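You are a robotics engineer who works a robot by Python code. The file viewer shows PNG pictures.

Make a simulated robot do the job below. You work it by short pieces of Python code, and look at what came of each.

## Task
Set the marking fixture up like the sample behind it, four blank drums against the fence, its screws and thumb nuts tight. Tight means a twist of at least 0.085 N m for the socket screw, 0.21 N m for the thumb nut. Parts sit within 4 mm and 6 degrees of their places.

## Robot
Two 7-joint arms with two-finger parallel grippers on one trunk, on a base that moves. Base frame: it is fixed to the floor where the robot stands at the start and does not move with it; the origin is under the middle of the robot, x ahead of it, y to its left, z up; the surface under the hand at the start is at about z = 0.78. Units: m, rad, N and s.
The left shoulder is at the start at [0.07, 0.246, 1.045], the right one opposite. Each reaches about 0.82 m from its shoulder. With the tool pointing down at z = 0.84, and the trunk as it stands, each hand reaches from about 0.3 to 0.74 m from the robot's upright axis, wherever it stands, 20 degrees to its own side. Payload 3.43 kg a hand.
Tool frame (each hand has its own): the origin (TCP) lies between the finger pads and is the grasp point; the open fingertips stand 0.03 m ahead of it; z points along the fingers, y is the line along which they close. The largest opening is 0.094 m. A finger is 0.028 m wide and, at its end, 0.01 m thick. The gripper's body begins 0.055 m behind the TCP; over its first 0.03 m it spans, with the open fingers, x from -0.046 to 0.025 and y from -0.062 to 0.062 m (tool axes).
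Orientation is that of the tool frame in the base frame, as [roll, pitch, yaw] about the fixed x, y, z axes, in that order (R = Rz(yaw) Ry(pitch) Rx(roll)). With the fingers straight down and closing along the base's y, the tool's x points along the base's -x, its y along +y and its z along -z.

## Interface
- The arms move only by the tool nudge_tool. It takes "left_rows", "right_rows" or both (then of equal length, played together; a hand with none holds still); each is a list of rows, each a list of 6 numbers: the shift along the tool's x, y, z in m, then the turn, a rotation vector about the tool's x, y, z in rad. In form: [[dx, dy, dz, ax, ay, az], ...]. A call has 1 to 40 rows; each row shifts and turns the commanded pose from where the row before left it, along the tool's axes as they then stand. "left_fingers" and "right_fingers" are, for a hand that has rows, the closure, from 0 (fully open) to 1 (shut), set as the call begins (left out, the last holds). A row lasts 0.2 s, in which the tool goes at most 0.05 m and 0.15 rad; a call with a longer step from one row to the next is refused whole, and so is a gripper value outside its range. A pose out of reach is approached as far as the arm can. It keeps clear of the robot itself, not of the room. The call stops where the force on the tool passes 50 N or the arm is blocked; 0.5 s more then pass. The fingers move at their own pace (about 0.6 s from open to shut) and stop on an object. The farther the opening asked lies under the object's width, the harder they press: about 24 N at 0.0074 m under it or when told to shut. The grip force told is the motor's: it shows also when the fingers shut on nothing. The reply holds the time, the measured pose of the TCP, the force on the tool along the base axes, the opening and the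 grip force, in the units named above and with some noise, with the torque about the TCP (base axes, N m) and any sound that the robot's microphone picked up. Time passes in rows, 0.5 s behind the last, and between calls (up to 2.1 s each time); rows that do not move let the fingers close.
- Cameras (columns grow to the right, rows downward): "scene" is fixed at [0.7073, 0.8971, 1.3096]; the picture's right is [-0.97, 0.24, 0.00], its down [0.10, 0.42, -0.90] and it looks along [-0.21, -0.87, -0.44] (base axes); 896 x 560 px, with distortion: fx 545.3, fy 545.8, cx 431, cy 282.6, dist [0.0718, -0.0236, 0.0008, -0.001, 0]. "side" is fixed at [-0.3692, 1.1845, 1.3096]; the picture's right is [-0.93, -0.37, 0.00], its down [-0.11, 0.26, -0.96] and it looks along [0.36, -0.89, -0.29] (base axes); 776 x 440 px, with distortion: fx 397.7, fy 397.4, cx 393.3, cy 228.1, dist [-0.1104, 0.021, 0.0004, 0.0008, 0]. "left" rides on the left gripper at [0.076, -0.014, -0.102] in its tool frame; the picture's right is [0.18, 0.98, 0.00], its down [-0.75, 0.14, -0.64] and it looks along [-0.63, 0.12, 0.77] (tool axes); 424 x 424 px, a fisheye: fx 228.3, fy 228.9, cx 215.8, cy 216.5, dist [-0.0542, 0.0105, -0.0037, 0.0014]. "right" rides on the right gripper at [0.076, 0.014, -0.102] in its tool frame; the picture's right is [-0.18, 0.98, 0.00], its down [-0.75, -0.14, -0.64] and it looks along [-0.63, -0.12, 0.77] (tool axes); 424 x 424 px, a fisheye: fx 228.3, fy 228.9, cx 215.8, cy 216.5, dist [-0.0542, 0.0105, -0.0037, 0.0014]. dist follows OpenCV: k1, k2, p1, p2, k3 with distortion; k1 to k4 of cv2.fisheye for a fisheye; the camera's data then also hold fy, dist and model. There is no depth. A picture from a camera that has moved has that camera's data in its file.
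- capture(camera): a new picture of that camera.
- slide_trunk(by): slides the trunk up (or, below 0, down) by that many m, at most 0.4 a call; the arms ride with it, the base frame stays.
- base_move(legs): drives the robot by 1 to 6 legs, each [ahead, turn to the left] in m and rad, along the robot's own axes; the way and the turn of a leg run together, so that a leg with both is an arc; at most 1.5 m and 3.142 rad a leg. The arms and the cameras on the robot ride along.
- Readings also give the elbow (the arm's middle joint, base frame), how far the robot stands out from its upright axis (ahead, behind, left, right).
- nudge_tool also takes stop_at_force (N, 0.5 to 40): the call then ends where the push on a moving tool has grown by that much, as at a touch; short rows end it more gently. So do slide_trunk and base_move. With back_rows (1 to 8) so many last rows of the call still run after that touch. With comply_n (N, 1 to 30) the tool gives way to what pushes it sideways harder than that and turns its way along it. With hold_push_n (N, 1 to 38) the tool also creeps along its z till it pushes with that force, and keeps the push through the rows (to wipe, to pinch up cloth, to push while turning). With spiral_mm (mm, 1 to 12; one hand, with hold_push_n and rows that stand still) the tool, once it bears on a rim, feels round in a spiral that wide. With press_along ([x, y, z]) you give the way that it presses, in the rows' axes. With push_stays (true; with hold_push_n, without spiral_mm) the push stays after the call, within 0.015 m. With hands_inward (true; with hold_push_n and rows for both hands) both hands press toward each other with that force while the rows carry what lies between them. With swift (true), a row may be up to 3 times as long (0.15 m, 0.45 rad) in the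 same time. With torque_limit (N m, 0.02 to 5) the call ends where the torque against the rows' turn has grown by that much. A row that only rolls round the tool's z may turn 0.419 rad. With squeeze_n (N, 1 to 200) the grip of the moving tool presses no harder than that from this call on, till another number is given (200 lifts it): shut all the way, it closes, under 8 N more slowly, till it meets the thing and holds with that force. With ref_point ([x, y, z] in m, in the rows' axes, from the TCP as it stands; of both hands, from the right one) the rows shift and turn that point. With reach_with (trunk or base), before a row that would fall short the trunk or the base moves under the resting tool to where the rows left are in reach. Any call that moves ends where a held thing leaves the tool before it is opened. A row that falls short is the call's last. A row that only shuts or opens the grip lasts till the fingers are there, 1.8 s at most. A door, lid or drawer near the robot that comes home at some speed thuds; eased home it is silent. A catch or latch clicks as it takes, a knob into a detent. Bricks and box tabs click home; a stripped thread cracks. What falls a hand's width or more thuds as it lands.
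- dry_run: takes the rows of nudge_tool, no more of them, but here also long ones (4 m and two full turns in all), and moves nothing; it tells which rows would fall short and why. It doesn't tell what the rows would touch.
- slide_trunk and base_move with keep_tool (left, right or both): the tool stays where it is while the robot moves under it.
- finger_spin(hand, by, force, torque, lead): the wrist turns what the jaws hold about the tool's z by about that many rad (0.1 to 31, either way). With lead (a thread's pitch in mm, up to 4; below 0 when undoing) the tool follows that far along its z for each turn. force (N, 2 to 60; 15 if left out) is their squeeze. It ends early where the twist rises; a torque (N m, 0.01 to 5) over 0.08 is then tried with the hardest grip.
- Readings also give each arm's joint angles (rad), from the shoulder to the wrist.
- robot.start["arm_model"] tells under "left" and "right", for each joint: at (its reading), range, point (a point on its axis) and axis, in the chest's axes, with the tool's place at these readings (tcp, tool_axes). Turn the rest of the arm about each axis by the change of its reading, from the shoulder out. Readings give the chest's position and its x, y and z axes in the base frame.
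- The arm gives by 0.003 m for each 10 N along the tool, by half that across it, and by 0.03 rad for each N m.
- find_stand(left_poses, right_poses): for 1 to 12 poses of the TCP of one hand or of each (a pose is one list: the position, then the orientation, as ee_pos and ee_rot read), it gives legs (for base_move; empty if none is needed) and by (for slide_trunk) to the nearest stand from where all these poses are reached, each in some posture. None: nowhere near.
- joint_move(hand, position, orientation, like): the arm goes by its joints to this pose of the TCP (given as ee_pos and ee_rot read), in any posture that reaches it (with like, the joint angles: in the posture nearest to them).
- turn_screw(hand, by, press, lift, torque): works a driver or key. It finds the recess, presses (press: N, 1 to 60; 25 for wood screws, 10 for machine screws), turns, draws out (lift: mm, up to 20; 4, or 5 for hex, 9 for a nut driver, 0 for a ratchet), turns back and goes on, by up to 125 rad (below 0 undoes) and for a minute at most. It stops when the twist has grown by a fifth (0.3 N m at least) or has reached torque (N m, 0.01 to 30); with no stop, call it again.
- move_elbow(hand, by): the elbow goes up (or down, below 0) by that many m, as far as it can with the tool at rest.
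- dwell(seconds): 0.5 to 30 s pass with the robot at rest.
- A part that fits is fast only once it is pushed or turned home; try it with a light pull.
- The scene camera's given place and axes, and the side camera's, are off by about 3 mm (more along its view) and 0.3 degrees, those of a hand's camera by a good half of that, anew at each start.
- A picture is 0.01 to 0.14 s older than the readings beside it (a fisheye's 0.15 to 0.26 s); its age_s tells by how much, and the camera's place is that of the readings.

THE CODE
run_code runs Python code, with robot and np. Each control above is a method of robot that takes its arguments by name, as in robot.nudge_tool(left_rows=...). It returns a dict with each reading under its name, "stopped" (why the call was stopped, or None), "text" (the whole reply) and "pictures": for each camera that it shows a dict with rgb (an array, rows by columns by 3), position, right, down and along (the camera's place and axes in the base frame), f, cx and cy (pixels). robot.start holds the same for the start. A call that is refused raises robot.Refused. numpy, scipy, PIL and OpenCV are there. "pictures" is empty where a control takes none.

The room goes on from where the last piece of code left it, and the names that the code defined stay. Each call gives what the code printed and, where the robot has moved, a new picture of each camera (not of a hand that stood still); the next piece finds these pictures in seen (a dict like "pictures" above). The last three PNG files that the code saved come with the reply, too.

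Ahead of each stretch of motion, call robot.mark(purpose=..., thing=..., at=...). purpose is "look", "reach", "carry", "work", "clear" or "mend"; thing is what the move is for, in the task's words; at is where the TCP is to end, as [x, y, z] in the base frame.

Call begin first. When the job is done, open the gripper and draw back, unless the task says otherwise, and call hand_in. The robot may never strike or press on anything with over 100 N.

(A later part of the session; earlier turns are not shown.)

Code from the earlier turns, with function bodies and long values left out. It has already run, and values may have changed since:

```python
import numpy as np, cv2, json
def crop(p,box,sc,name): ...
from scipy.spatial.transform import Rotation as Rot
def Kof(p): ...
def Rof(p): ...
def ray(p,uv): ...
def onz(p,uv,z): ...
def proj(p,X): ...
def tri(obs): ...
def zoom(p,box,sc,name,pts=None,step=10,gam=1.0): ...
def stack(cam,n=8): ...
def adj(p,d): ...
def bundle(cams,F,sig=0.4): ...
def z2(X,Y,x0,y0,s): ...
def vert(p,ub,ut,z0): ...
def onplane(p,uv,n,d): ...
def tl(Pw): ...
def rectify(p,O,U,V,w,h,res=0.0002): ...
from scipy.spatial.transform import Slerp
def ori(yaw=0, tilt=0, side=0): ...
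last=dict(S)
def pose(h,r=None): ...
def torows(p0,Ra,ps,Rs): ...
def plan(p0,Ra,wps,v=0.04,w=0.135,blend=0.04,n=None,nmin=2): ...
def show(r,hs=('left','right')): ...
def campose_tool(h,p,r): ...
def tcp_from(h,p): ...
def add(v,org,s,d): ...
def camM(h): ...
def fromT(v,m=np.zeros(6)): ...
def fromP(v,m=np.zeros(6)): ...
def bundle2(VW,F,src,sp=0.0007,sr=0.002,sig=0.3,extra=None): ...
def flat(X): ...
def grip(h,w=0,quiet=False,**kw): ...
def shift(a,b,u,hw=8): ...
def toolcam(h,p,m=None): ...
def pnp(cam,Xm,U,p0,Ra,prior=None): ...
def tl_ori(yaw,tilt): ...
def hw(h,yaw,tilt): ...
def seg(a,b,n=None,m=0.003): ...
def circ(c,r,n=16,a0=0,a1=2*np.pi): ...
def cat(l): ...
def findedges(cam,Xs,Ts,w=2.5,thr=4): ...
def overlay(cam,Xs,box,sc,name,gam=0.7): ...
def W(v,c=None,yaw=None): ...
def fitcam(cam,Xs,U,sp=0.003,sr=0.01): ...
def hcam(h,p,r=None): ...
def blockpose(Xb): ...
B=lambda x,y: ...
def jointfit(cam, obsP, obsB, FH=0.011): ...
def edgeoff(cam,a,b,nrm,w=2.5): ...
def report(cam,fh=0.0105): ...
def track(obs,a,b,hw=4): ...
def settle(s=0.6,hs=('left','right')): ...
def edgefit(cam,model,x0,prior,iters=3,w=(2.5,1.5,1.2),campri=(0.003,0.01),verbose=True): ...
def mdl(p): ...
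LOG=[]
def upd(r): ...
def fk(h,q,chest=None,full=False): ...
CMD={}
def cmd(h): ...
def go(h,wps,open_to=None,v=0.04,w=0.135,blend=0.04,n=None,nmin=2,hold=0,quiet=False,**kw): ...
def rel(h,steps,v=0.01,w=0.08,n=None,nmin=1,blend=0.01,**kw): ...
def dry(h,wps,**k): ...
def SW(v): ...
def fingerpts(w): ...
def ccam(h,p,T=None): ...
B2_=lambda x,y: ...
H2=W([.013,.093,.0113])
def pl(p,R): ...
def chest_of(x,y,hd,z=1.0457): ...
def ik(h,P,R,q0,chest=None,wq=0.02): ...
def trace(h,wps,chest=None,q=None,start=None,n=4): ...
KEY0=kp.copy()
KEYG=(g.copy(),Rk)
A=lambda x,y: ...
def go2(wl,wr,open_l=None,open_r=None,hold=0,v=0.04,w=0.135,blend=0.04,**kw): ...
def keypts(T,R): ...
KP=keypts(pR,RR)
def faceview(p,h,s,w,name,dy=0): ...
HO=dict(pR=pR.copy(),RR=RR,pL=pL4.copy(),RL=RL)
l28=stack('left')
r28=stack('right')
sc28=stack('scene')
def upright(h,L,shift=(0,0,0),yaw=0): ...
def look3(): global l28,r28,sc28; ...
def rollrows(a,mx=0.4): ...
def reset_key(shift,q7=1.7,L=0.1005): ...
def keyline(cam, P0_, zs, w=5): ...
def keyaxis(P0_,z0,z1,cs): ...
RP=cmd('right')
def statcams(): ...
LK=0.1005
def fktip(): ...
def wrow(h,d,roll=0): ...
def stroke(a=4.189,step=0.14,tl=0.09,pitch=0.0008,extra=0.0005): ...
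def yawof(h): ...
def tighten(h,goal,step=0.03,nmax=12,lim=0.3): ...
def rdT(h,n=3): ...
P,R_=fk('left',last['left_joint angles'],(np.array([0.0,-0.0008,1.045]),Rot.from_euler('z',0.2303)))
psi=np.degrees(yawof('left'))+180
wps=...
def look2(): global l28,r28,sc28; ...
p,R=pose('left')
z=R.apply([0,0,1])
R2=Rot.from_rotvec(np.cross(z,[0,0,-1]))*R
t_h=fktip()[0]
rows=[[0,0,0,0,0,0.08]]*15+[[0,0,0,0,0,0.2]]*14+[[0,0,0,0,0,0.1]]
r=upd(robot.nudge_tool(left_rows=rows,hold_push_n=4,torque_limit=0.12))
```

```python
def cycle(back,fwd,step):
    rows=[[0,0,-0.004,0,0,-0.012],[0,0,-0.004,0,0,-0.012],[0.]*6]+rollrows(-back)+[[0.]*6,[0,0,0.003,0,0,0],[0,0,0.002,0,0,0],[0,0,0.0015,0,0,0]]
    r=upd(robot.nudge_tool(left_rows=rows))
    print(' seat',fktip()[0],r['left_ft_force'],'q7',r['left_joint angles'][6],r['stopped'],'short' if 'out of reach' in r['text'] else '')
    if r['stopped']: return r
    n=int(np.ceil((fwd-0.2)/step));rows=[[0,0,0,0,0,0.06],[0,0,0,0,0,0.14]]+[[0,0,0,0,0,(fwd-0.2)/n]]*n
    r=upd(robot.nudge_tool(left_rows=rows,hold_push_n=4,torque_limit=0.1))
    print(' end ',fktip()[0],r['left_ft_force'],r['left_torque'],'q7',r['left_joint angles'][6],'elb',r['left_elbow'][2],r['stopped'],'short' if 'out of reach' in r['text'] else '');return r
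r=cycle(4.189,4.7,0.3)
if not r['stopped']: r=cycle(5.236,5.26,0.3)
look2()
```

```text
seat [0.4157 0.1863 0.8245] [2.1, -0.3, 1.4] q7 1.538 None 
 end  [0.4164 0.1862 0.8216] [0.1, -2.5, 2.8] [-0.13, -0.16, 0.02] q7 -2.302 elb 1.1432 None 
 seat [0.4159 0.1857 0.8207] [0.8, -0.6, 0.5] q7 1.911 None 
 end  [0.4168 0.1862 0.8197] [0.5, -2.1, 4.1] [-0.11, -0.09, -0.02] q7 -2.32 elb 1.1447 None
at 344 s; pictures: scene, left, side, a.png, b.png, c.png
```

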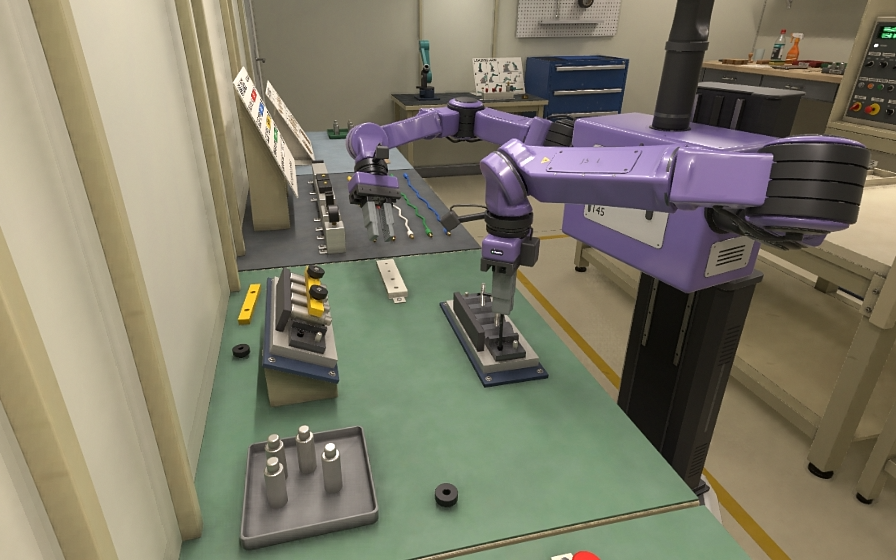

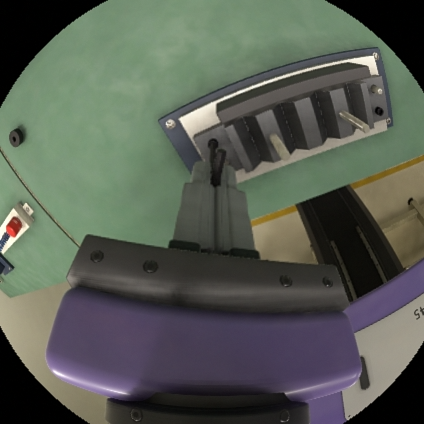

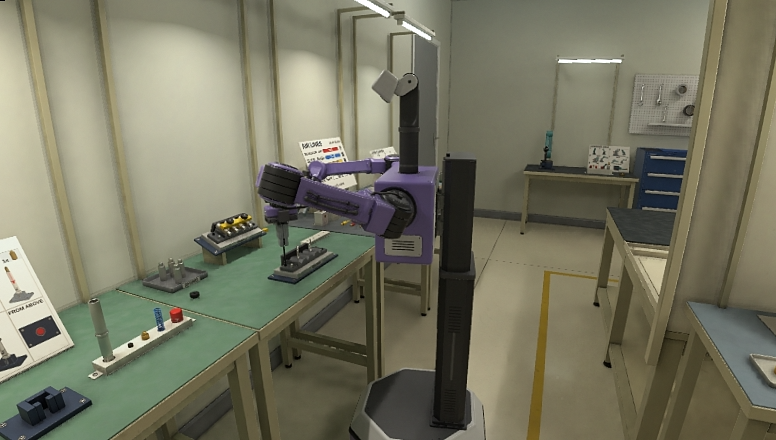

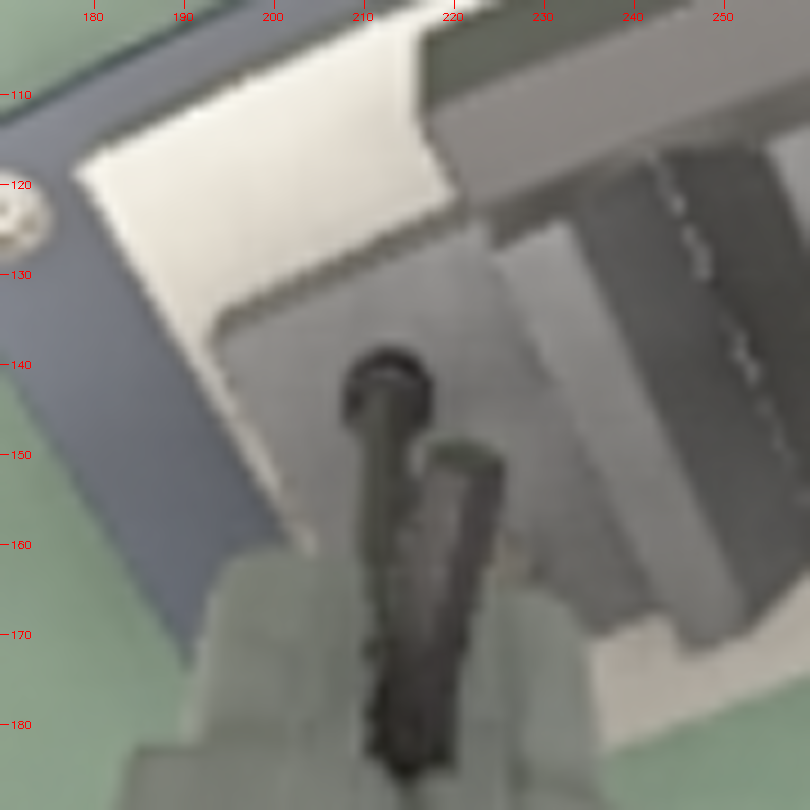

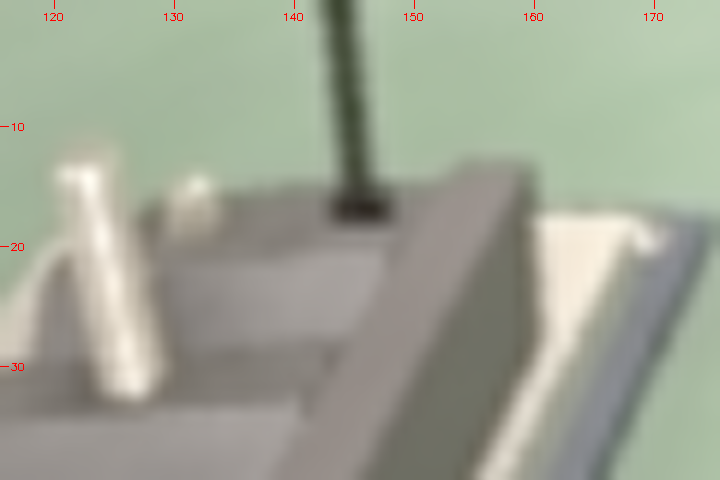

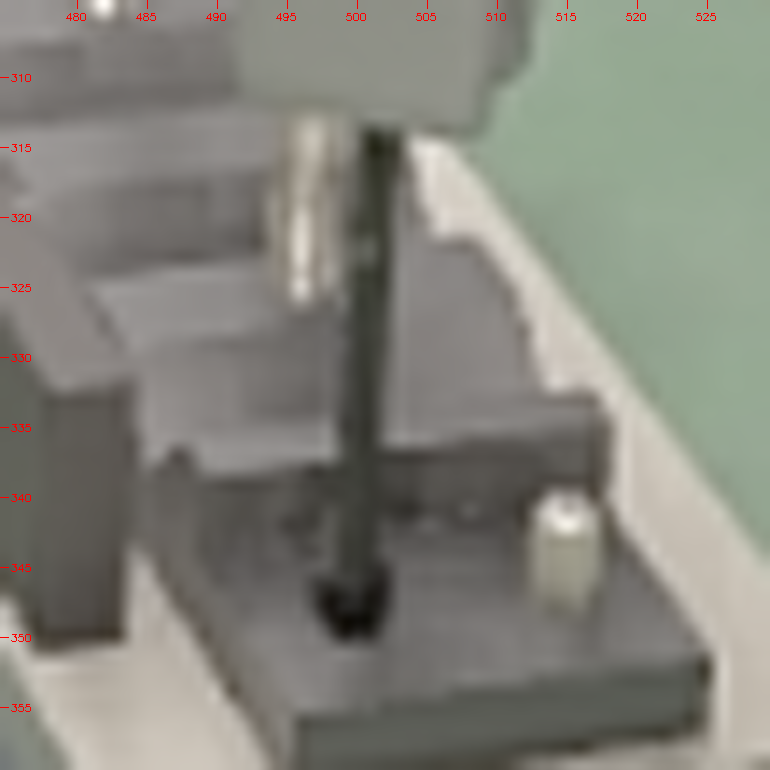

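```python
for i in range(3):
    r=cycle(5.236,5.26,0.16)
    if r['stopped']: break
look2()
```

```text
seat [0.4166 0.1858 0.8206] [-1.7, -0.8, 0.7] q7 1.892 None 
 end  [0.4167 0.1861 0.8193] [-0.5, -0.7, 2.3] [-0.05, 0.05, 0.01] q7 -2.323 elb 1.1486 None 
 seat [0.4157 0.1873 0.8219] [0.5, 1.3, 6.8] q7 1.923 None 
 end  [0.417  0.1856 0.8189] [1.4, -0.4, 1.9] [-0.11, -0.12, 0.0] q7 -2.313 elb 1.1481 None 
 seat [0.4172 0.1867 0.8216] [-0.1, 1.3, 6.8] q7 1.894 None 
 end  [0.4161 0.1863 0.8178] [1.5, -0.8, 3.1] [-0.1, -0.07, 0.03] q7 -2.32 elb 1.1499 None
at 380 s; pictures: scene, side, a.png, b.png, c.png
```

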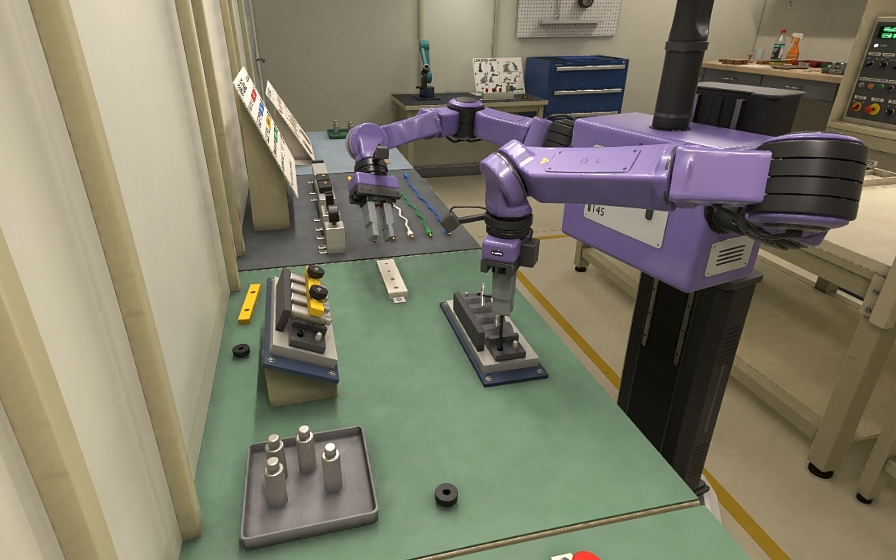

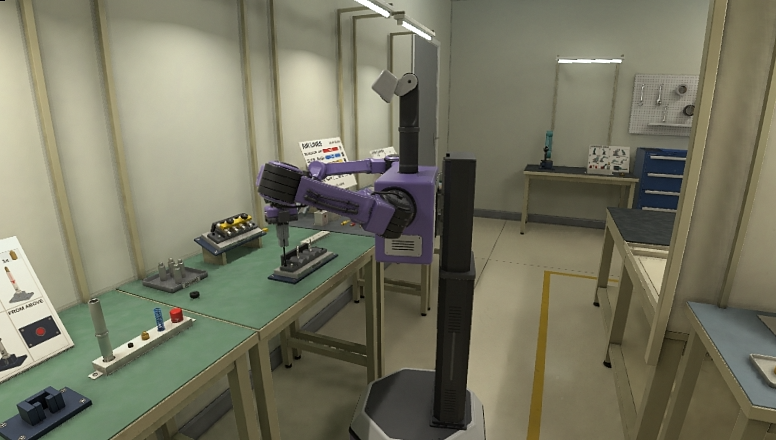

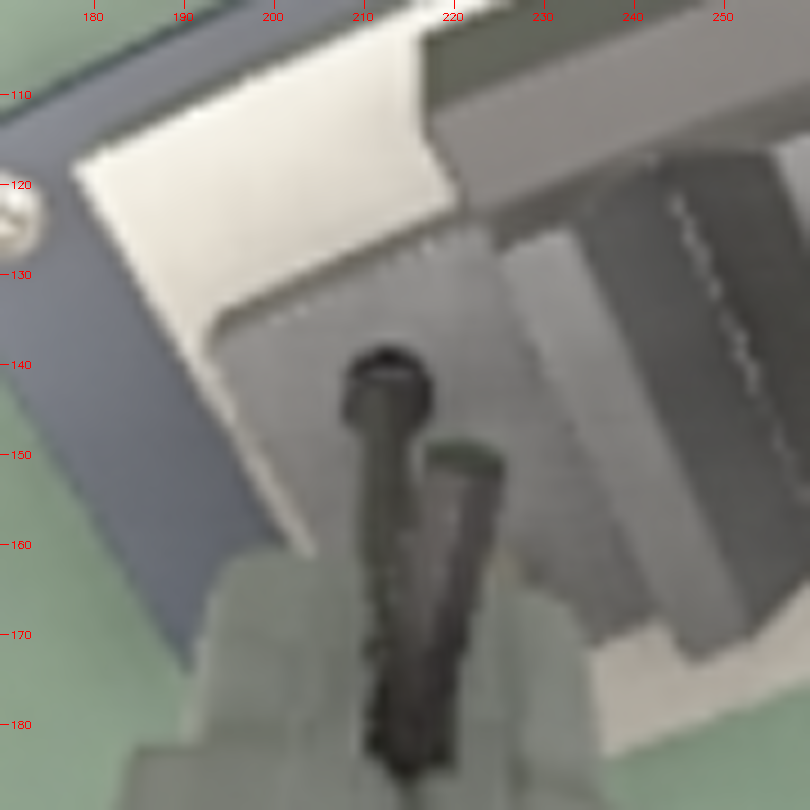

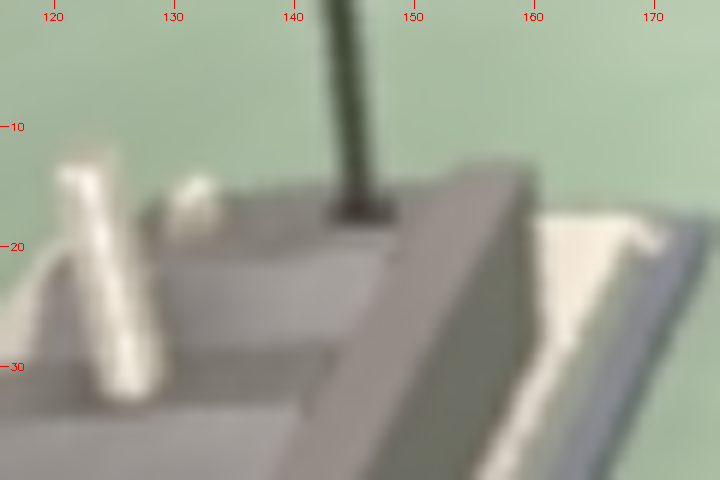

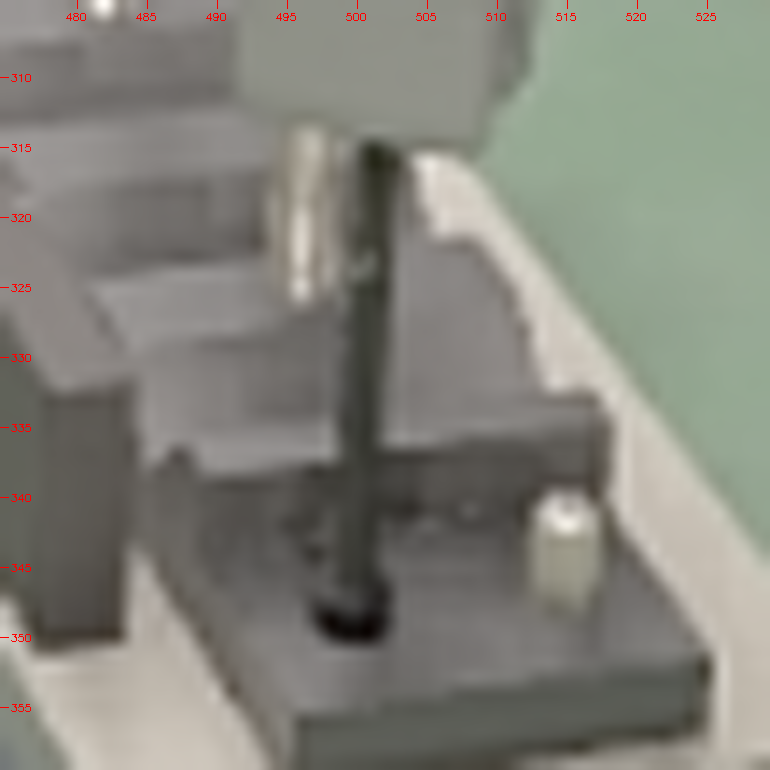

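```python
r=cycle(5.236,5.26,0.14)
look2()
```

```text
seat [0.4161 0.1861 0.8176] [-0.6, -0.8, 0.8] q7 1.925 None 
 end  [0.4159 0.1864 0.8179] [0.0, 0.2, 0.7] [0.03, -0.04, -0.01] q7 1.689 elb 1.2994 stopped in row 4 (left hand): the torque grew by the amount asked; the commanded pose is now the measured one
at 386 s; pictures: scene, left, side, a.png, b.png, c.png
```

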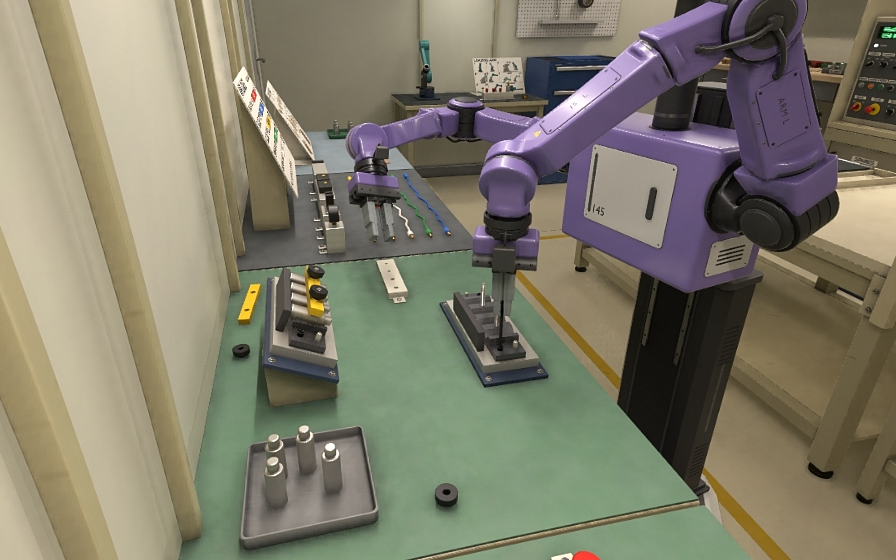

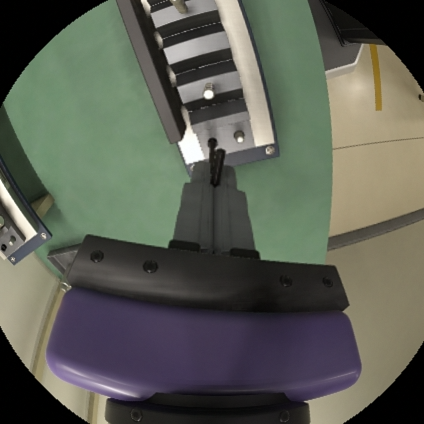

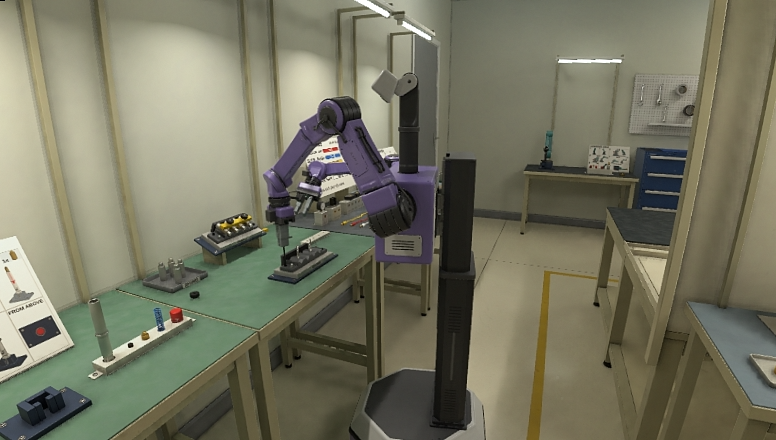

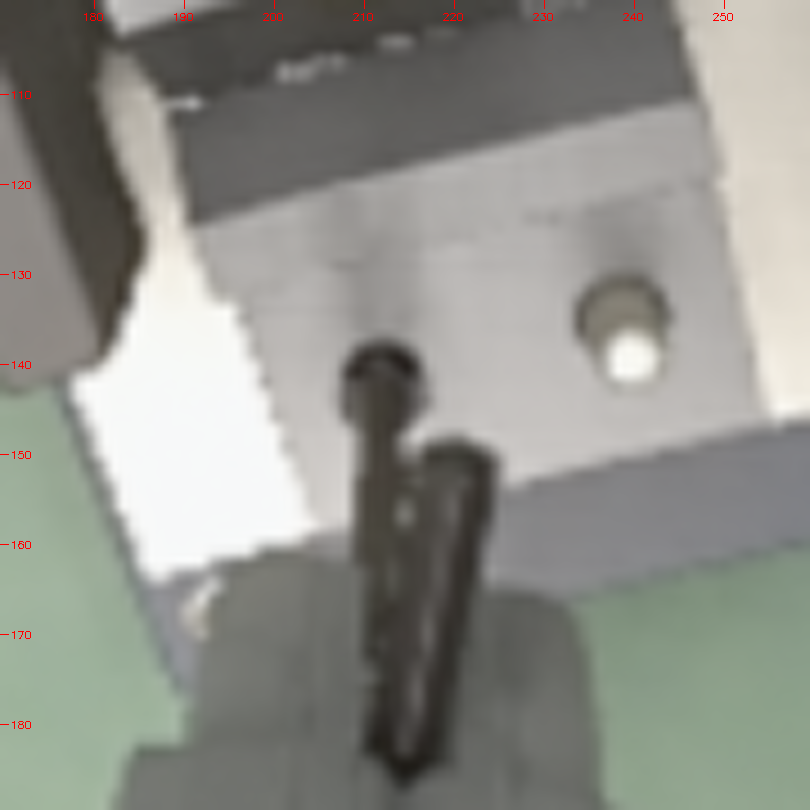

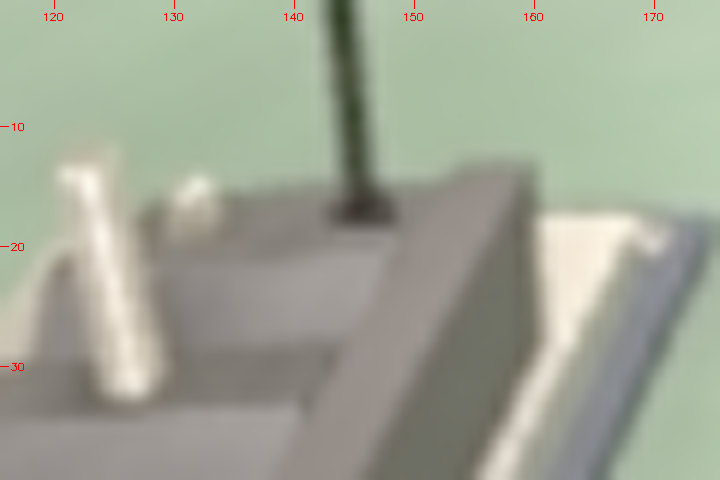

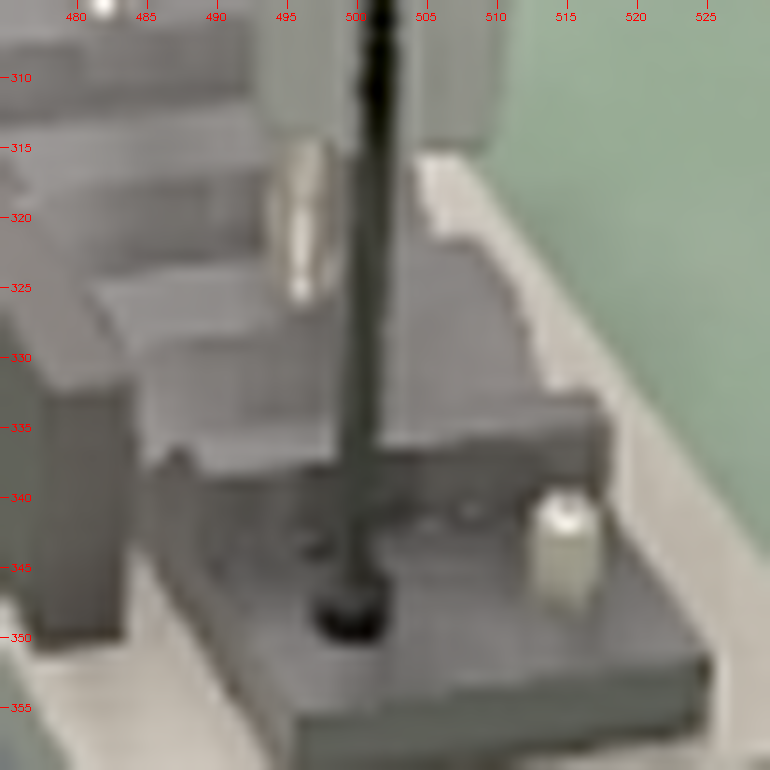

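```python
import inspect
robot.mark(purpose='work',thing='socket screw (tighten with hex key)',at=[0.4175,0.187,0.917])
y0=yawof('left')
for i in range(4):
    r=upd(robot.nudge_tool(left_rows=[[0,0,0,0,0,0.04]]*4,torque_limit=0.3))
    print(i,'turn %.3f'%(((y0-yawof('left')+np.pi)%(2*np.pi))-np.pi),r['left_ee_pos'],'T',r['left_torque'],'F',r['left_ft_force'],'w',r['left_width'],r['stopped'],[l for l in r['text'].split('\n') if 'sound' in l or 'crack' in l])
    if r['stopped'] or r['left_torque'][2]>=0.19: break
```

```text
0 turn 0.156 [0.418, 0.1876, 0.9172] T [-0.04, 0.02, 0.14] F [-1.6, -1.0, 2.4] w 0.0044 None []
1 turn 0.313 [0.4167, 0.188, 0.9163] T [-0.08, -0.01, 0.15] F [1.2, -2.1, 1.9] w 0.0044 None []
2 turn 0.476 [0.4172, 0.1878, 0.9163] T [-0.04, 0.01, 0.17] F [-0.5, -0.5, -2.1] w 0.0044 None []
3 turn 0.629 [0.4173, 0.1875, 0.917] T [-0.02, 0.02, 0.18] F [-0.7, -0.4, -0.5] w 0.0045 None []
at 391 s; pictures: scene, left, side
```

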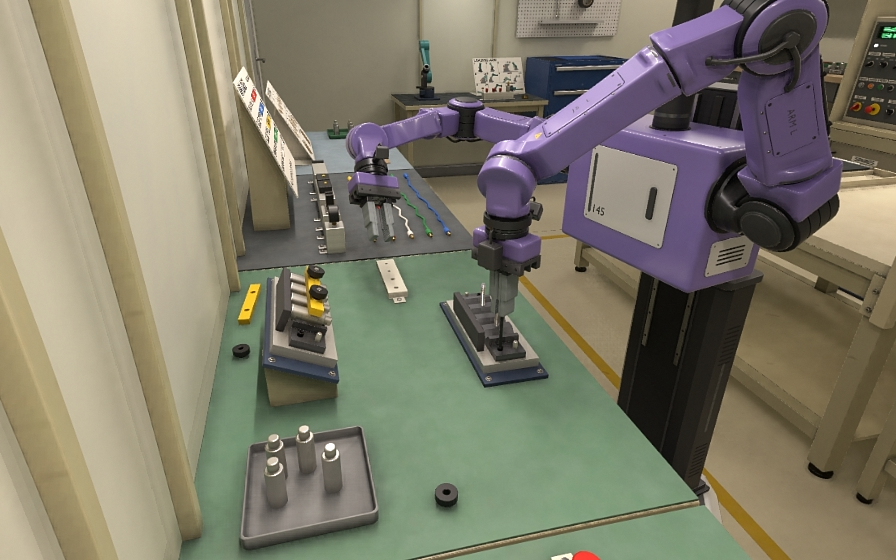

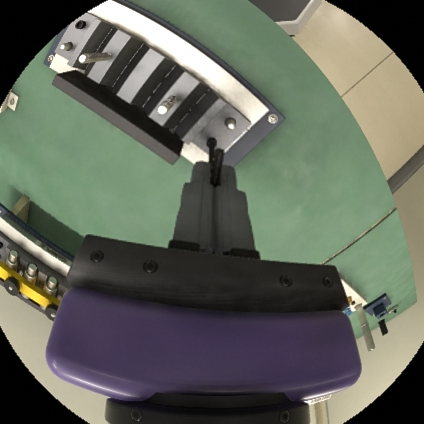

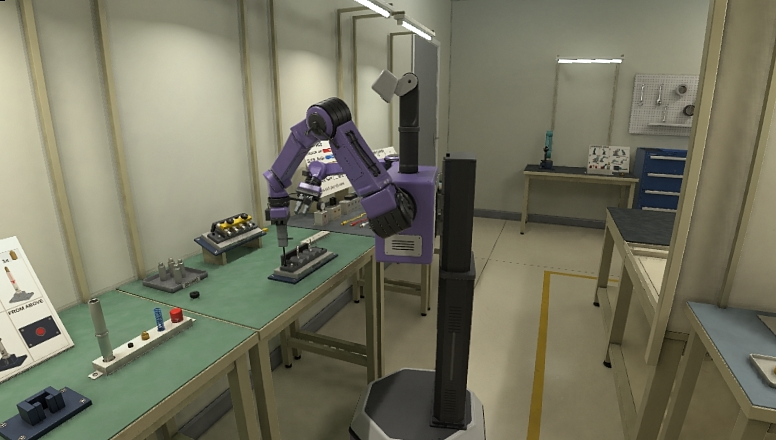

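```python
print(HO, KEYG, KEY0, RP, KP if 'KP' in globals() else None)
for k,v in (HO.items() if isinstance(HO,dict) else enumerate(HO)):
    print(k, v.as_matrix().round(3) if isinstance(v,Rot) else v)
for l in LOG:
    if 92<l['time']<118: print(round(l['time'],1),'L',np.round(l['left_ee_pos'],4),np.round(l['left_ee_rot'],3),l['left_width'],np.round(l['left_joint angles'],2),'| R',np.round(l['right_ee_pos'],4),np.round(l['right_ee_rot'],3),l['right_width'],np.round(l['right_joint angles'],2),l['robot x, y, heading'] if 'robot x, y, heading' in l else '')
print(last.keys())
l40=stack('left');zoom(l40,(170,100,260,200),8,'a.png',gam=0.6)
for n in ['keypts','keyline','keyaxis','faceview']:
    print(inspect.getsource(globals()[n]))
```

```text
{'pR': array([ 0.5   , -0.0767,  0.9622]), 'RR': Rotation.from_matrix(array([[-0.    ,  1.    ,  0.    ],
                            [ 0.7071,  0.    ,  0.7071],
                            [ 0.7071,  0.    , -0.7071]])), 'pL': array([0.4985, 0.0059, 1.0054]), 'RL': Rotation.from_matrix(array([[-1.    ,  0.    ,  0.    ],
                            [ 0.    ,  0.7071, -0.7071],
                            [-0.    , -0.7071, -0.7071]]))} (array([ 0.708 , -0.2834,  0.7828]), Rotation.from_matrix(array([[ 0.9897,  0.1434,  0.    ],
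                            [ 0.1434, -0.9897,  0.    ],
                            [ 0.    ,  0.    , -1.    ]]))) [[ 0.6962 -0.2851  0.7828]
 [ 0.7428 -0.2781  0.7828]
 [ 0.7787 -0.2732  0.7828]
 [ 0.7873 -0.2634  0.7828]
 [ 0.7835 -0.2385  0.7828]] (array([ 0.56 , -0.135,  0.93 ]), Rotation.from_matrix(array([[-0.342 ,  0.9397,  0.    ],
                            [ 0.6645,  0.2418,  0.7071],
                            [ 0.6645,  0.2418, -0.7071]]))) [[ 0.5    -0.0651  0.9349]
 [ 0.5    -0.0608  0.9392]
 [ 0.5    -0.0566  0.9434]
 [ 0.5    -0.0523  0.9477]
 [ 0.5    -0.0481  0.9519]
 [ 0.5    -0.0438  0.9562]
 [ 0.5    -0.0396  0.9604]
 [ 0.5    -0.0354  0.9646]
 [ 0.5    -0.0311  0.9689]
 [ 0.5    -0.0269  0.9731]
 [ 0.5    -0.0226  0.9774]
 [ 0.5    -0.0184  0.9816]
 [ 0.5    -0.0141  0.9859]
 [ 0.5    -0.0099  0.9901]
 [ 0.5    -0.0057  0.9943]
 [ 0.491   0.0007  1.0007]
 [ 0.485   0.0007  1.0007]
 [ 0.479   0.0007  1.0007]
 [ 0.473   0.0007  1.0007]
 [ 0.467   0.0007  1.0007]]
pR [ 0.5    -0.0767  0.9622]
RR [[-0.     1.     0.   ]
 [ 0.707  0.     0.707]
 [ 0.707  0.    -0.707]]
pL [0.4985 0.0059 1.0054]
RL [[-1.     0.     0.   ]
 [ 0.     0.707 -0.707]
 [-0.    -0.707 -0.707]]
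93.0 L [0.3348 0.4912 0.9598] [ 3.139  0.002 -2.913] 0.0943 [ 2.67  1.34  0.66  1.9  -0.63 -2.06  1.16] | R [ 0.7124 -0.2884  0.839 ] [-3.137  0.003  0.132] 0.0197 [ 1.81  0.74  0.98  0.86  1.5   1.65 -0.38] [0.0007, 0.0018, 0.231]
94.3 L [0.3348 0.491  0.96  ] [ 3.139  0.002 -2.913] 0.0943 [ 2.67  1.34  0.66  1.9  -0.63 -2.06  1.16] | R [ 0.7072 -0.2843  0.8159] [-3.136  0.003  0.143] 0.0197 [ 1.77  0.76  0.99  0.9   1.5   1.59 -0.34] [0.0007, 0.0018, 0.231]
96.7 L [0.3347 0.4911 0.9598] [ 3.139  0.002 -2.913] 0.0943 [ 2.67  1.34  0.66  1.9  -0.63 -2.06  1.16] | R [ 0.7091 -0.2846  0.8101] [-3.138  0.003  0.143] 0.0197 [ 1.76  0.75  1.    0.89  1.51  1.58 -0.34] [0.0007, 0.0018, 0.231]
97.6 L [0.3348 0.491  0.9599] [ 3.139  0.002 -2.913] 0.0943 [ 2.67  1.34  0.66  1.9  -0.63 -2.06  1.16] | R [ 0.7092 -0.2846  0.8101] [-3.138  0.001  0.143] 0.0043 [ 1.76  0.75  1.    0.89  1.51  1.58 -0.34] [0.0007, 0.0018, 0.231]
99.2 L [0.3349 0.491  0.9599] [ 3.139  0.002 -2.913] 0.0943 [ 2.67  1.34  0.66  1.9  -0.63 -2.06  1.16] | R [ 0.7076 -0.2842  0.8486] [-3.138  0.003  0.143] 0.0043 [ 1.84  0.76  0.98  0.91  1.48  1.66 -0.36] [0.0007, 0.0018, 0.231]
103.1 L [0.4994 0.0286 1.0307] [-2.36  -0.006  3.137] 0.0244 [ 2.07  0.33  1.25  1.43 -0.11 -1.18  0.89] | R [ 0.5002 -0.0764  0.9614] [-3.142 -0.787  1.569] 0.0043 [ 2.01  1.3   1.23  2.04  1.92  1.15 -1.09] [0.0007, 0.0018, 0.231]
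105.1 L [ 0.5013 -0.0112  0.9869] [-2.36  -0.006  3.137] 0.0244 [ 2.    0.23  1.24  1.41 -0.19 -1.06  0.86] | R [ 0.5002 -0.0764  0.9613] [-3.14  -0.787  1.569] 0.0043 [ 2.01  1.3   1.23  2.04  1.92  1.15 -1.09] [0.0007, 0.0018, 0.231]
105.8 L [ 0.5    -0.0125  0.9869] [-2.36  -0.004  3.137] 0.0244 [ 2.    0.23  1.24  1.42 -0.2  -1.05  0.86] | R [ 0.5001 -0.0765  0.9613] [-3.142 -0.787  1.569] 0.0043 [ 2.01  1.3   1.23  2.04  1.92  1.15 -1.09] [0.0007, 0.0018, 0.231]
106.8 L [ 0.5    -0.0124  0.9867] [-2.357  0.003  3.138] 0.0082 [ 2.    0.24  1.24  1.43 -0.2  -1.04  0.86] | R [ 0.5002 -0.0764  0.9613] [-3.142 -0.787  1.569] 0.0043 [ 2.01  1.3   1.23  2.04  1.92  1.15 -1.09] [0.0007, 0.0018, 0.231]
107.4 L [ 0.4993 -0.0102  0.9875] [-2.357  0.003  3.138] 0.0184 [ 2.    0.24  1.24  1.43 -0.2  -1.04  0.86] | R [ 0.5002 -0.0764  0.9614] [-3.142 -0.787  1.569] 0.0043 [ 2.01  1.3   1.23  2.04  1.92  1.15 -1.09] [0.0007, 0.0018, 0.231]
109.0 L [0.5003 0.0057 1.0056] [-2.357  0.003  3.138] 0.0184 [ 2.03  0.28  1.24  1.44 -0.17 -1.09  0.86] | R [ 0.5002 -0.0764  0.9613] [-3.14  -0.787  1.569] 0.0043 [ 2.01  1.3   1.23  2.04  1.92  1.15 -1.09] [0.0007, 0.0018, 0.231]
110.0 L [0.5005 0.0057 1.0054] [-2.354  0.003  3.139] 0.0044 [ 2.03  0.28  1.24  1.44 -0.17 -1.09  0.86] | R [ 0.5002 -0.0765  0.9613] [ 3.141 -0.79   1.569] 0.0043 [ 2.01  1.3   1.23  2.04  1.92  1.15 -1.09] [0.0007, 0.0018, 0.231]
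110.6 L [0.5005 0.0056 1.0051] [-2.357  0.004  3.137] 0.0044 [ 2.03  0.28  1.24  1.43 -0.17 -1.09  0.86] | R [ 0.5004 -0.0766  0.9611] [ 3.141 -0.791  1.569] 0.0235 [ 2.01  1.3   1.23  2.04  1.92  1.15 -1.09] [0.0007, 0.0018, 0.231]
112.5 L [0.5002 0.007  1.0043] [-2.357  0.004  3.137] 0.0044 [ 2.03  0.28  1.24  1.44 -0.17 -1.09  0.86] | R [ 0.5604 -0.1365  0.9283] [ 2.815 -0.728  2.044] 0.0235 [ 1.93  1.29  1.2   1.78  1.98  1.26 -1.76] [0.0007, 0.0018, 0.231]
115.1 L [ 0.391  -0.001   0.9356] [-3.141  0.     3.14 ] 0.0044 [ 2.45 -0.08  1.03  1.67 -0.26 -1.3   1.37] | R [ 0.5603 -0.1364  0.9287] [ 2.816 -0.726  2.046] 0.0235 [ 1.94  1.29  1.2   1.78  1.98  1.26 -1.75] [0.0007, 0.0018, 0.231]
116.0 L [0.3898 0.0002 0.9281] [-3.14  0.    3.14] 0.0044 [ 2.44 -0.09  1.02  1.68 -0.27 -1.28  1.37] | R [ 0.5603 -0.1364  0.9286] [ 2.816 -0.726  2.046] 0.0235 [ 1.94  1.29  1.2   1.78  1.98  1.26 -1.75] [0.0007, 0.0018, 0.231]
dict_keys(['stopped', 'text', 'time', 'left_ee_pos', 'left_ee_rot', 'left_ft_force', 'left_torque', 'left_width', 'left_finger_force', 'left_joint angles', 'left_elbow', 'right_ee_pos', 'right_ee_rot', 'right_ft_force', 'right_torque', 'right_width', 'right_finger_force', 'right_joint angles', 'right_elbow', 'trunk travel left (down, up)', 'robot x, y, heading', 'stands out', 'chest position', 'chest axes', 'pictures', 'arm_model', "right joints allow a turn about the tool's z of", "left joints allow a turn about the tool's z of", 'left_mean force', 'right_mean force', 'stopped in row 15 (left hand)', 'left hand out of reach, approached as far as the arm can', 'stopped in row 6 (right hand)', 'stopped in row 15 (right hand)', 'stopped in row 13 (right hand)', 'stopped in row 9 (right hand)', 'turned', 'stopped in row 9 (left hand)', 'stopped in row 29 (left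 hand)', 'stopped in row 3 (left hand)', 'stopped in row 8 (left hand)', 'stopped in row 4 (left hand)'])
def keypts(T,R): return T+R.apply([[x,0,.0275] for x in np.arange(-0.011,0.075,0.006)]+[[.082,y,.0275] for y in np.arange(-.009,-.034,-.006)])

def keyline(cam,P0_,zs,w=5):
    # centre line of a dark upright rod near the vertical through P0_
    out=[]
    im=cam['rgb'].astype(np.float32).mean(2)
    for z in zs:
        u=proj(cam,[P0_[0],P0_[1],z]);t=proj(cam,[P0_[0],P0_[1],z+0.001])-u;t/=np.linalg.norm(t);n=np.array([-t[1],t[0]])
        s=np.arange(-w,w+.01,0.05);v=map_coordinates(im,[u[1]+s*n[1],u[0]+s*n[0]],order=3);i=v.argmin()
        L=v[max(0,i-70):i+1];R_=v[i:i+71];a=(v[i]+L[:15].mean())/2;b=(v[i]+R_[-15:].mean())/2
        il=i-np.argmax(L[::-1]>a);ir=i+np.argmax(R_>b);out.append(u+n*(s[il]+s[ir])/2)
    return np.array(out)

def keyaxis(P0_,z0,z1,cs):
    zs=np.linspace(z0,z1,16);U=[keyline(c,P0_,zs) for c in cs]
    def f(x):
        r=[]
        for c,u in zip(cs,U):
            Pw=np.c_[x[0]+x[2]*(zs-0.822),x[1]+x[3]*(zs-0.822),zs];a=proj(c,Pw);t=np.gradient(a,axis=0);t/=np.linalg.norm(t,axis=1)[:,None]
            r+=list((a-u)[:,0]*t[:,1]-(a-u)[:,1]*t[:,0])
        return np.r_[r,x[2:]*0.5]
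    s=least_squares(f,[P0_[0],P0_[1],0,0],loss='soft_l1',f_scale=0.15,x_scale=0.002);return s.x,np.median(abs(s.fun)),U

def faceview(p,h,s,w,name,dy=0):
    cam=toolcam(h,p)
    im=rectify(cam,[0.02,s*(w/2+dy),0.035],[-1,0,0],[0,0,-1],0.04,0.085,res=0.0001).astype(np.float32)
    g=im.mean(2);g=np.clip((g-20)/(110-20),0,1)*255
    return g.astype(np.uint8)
at 391 s; pictures: a.png
```

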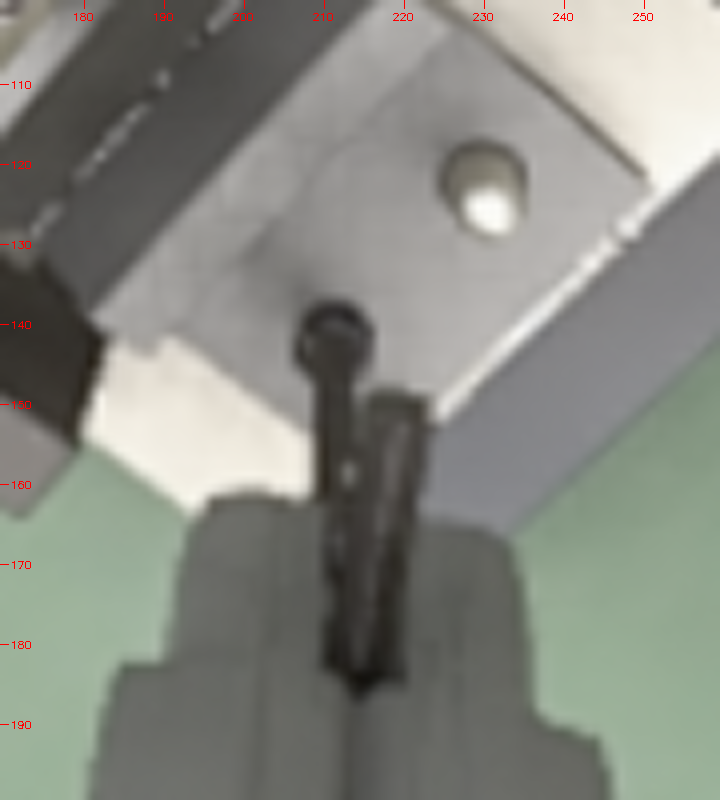

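```python
robot.mark(purpose='clear',thing='hex key (out of the screw)',at=[0.4173,0.1875,0.932])
r=upd(robot.nudge_tool(left_rows=[[0,0,0,0,0,-0.025],[0,0,-0.002,0,0,-0.01],[0,0,-0.004,0,0,0],[0,0,-0.008,0,0,0]],stop_at_force=10));show(r,('left',))
if not r['stopped']:
    CMD.pop('left',None)
    robot.mark(purpose='carry',thing='hex key (hand over to the right hand)',at=[0.5004,0.0057,1.0054])
    pL_=np.array([0.5004,0.0057,1.0054]);RL=HO['RL'];RR=HO['RR'];pR=HO['pR']
    p0,Ra=pose('left');Rm=Slerp([0,1],Rot.concatenate([Ra,RL]))(0.3)
    wl=[(p0+[0,0,0.035],Ra),(np.array([0.455,0.13,1.0]),Rm),(pL_,RL)]
    wr=[(np.array([0.54,-0.135,0.975]),ori(-80,0,45)),(pR-RR.apply([0,0,0.022]),RR)]
    r=go2(wl,wr,hold=2)
    r41=stack('right');l41=stack('left')
    KPn=keypts(pR,RR)
    zoom(r41,(120,60,320,260),4,'a.png',gam=0.7,pts=proj(ccam('right',r41),KPn))
    print(cmd('right')[0],cmd('left')[0])
```

```text
left p [0.418  0.1866 0.9173] z [-0.009  0.007 -1.   ] x [-0.861 -0.509  0.004] F [-0.5, 0.9, -2.7] T [0.09, 0.0, 0.09] w 0.0044 g 24.2 q [2.674, 0.063, 0.513, 1.876, -0.063, -1.073, 1.26]
t 392.2 stopped stopped in row 4 (left hand): the force on the tool changed by as much as was asked; the commanded pose now lies on the row's line, as far along as the tool got ["left joints allow a turn about the tool's z of: [5.76, -1.571]", "stopped in row 4 (left hand): the force on the tool changed by as much as was asked; the commanded pose now lies on the row's line, as far along as the tool got"]
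at 392 s; pictures: scene, side
```

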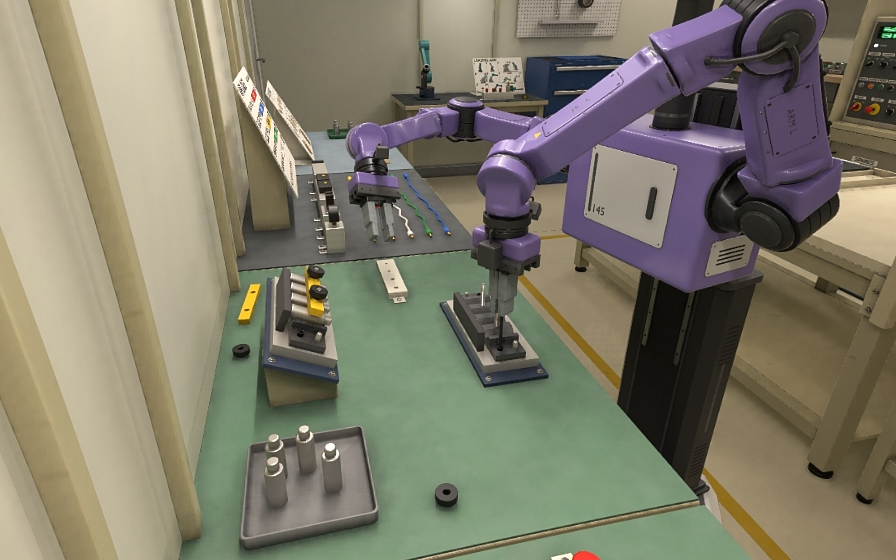

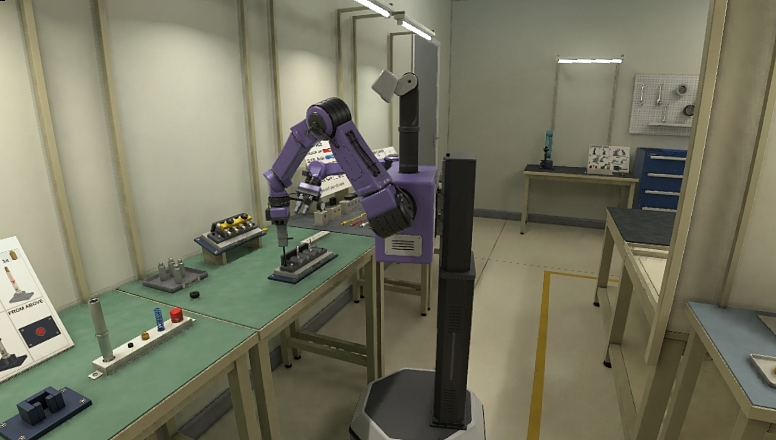

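```python
robot.mark(purpose='clear',thing='hex key (out of the screw)',at=[0.4173,0.1875,0.932])
r=upd(robot.nudge_tool(left_rows=[[0,0,0,0,0,-0.02],[0,0,0,0,0,-0.015],[0.]*6,[0.]*6]));show(r,('left',))
r=upd(robot.nudge_tool(left_rows=[[0,0,-0.002,0,0,0],[0,0,-0.003,0,0,0],[0,0,-0.005,0,0,0]],stop_at_force=8));show(r,('left',))
l42=stack('left');zoom(l42,(170,100,260,200),8,'a.png',gam=0.6)
```

```text
left p [0.4176 0.1869 0.9174] z [-0.006  0.002 -1.   ] x [-0.842 -0.54   0.004] F [1.3, 1.2, 0.8] T [0.11, -0.14, 0.04] w 0.0044 g 24.0 q [2.681, 0.059, 0.506, 1.881, -0.051, -1.063, 1.281]
t 393.1 stopped None ["left joints allow a turn about the tool's z of: [5.76, -1.571]"]
left p [0.4165 0.1867 0.9281] z [-0.011 -0.002 -1.   ] x [-0.842 -0.539  0.01 ] F [-0.2, -0.1, 0.0] T [-0.01, 0.03, 0.02] w 0.0044 g 24.0 q [2.698, 0.07, 0.51, 1.873, -0.031, -1.101, 1.285]
t 394.2 stopped None ["left joints allow a turn about the tool's z of: [5.76, -1.745]"]
at 394 s; pictures: scene, left, side, a.png
```

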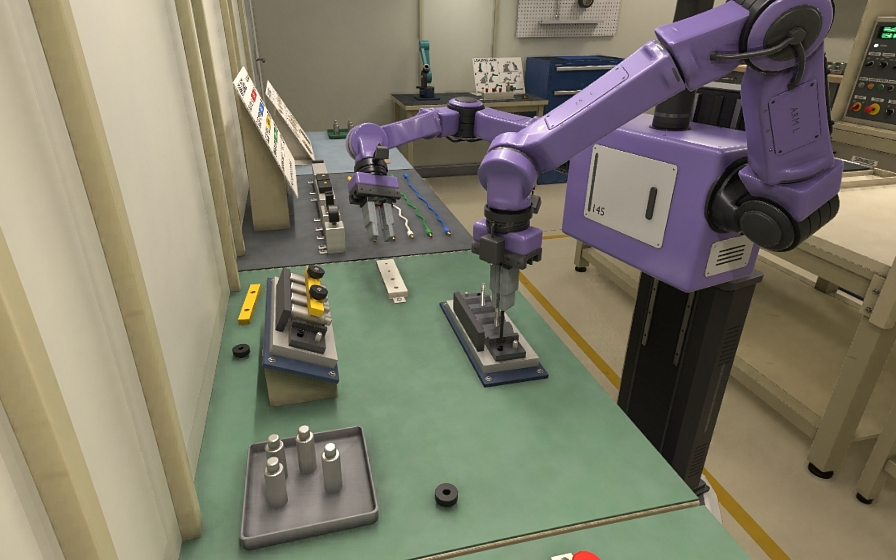

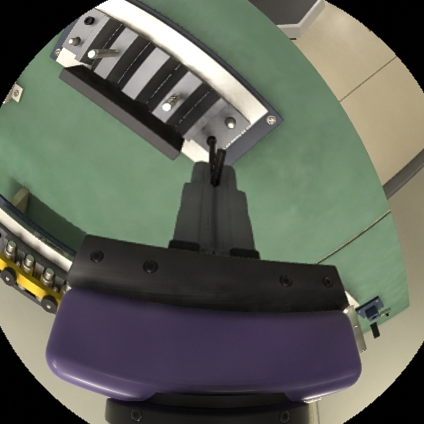

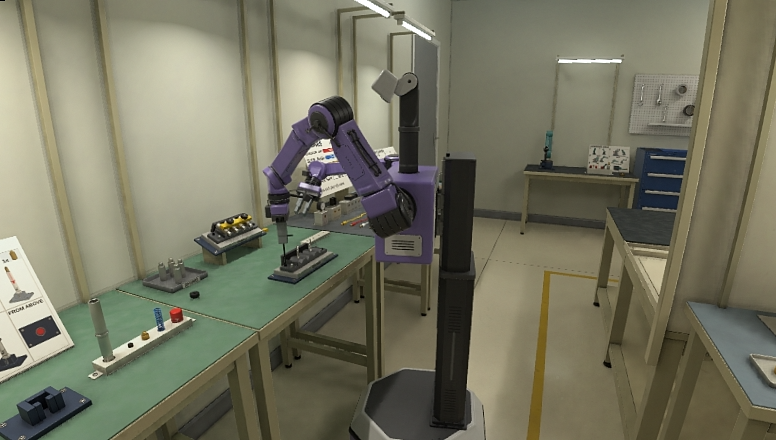

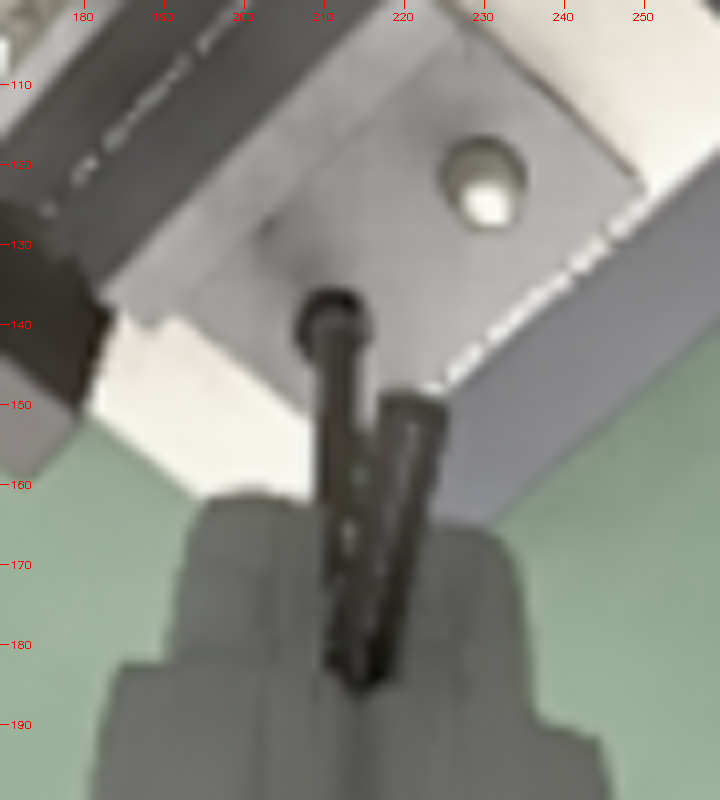

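```python
CMD.pop('left',None)
robot.mark(purpose='carry',thing='hex key (hand over to the right hand)',at=[0.5004,0.0057,1.0054])
pL_=np.array([0.5004,0.0057,1.0054]);RL=HO['RL'];RR=HO['RR'];pR=HO['pR']
p0,Ra=pose('left');Rm=Slerp([0,1],Rot.concatenate([Ra,RL]))(0.3)
wl=[(p0+[0.003,0,0.03],Ra),(np.array([0.455,0.13,1.0]),Rm),(pL_,RL)]
wr=[(np.array([0.54,-0.135,0.975]),ori(-80,0,45)),(pR-RR.apply([0,0,0.022]),RR)]
r=go2(wl,wr,hold=2)
r41=stack('right');l41=stack('left')
KPn=keypts(pR,RR)
zoom(r41,(120,40,320,240),4,'a.png',gam=0.7,pts=proj(ccam('right',r41),KPn))
print(cmd('right')[0],cmd('left')[0])
```

```text
left p [0.502  0.0061 1.0047] z [ 0.01  -0.708 -0.706] x [-1.    -0.013 -0.002] F [0.9, 0.0, -1.4] T [-0.02, 0.01, -0.01] w 0.0044 g 24.0 q [2.215, 0.195, 1.0, 1.435, 0.155, -1.025, 0.651]
right p [ 0.5001 -0.0932  0.9737] z [-0.004  0.703 -0.711] x [-0.001  0.711  0.703] F [-0.4, -0.1, 0.3] T [0.0, 0.03, 0.02] w 0.0235 g 0.1 q [2.073, 1.335, 1.218, 2.026, 1.92, 1.232, -1.131]
t 396.6 stopped None ["left joints allow a turn about the tool's z of: [4.538, -2.793]", "right joints allow a turn about the tool's z of: [4.189, -1.745]"]
[ 0.5    -0.0923  0.9777] [0.5004 0.0057 1.0054]
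at 397 s; pictures: scene, right, left, side, a.png
```

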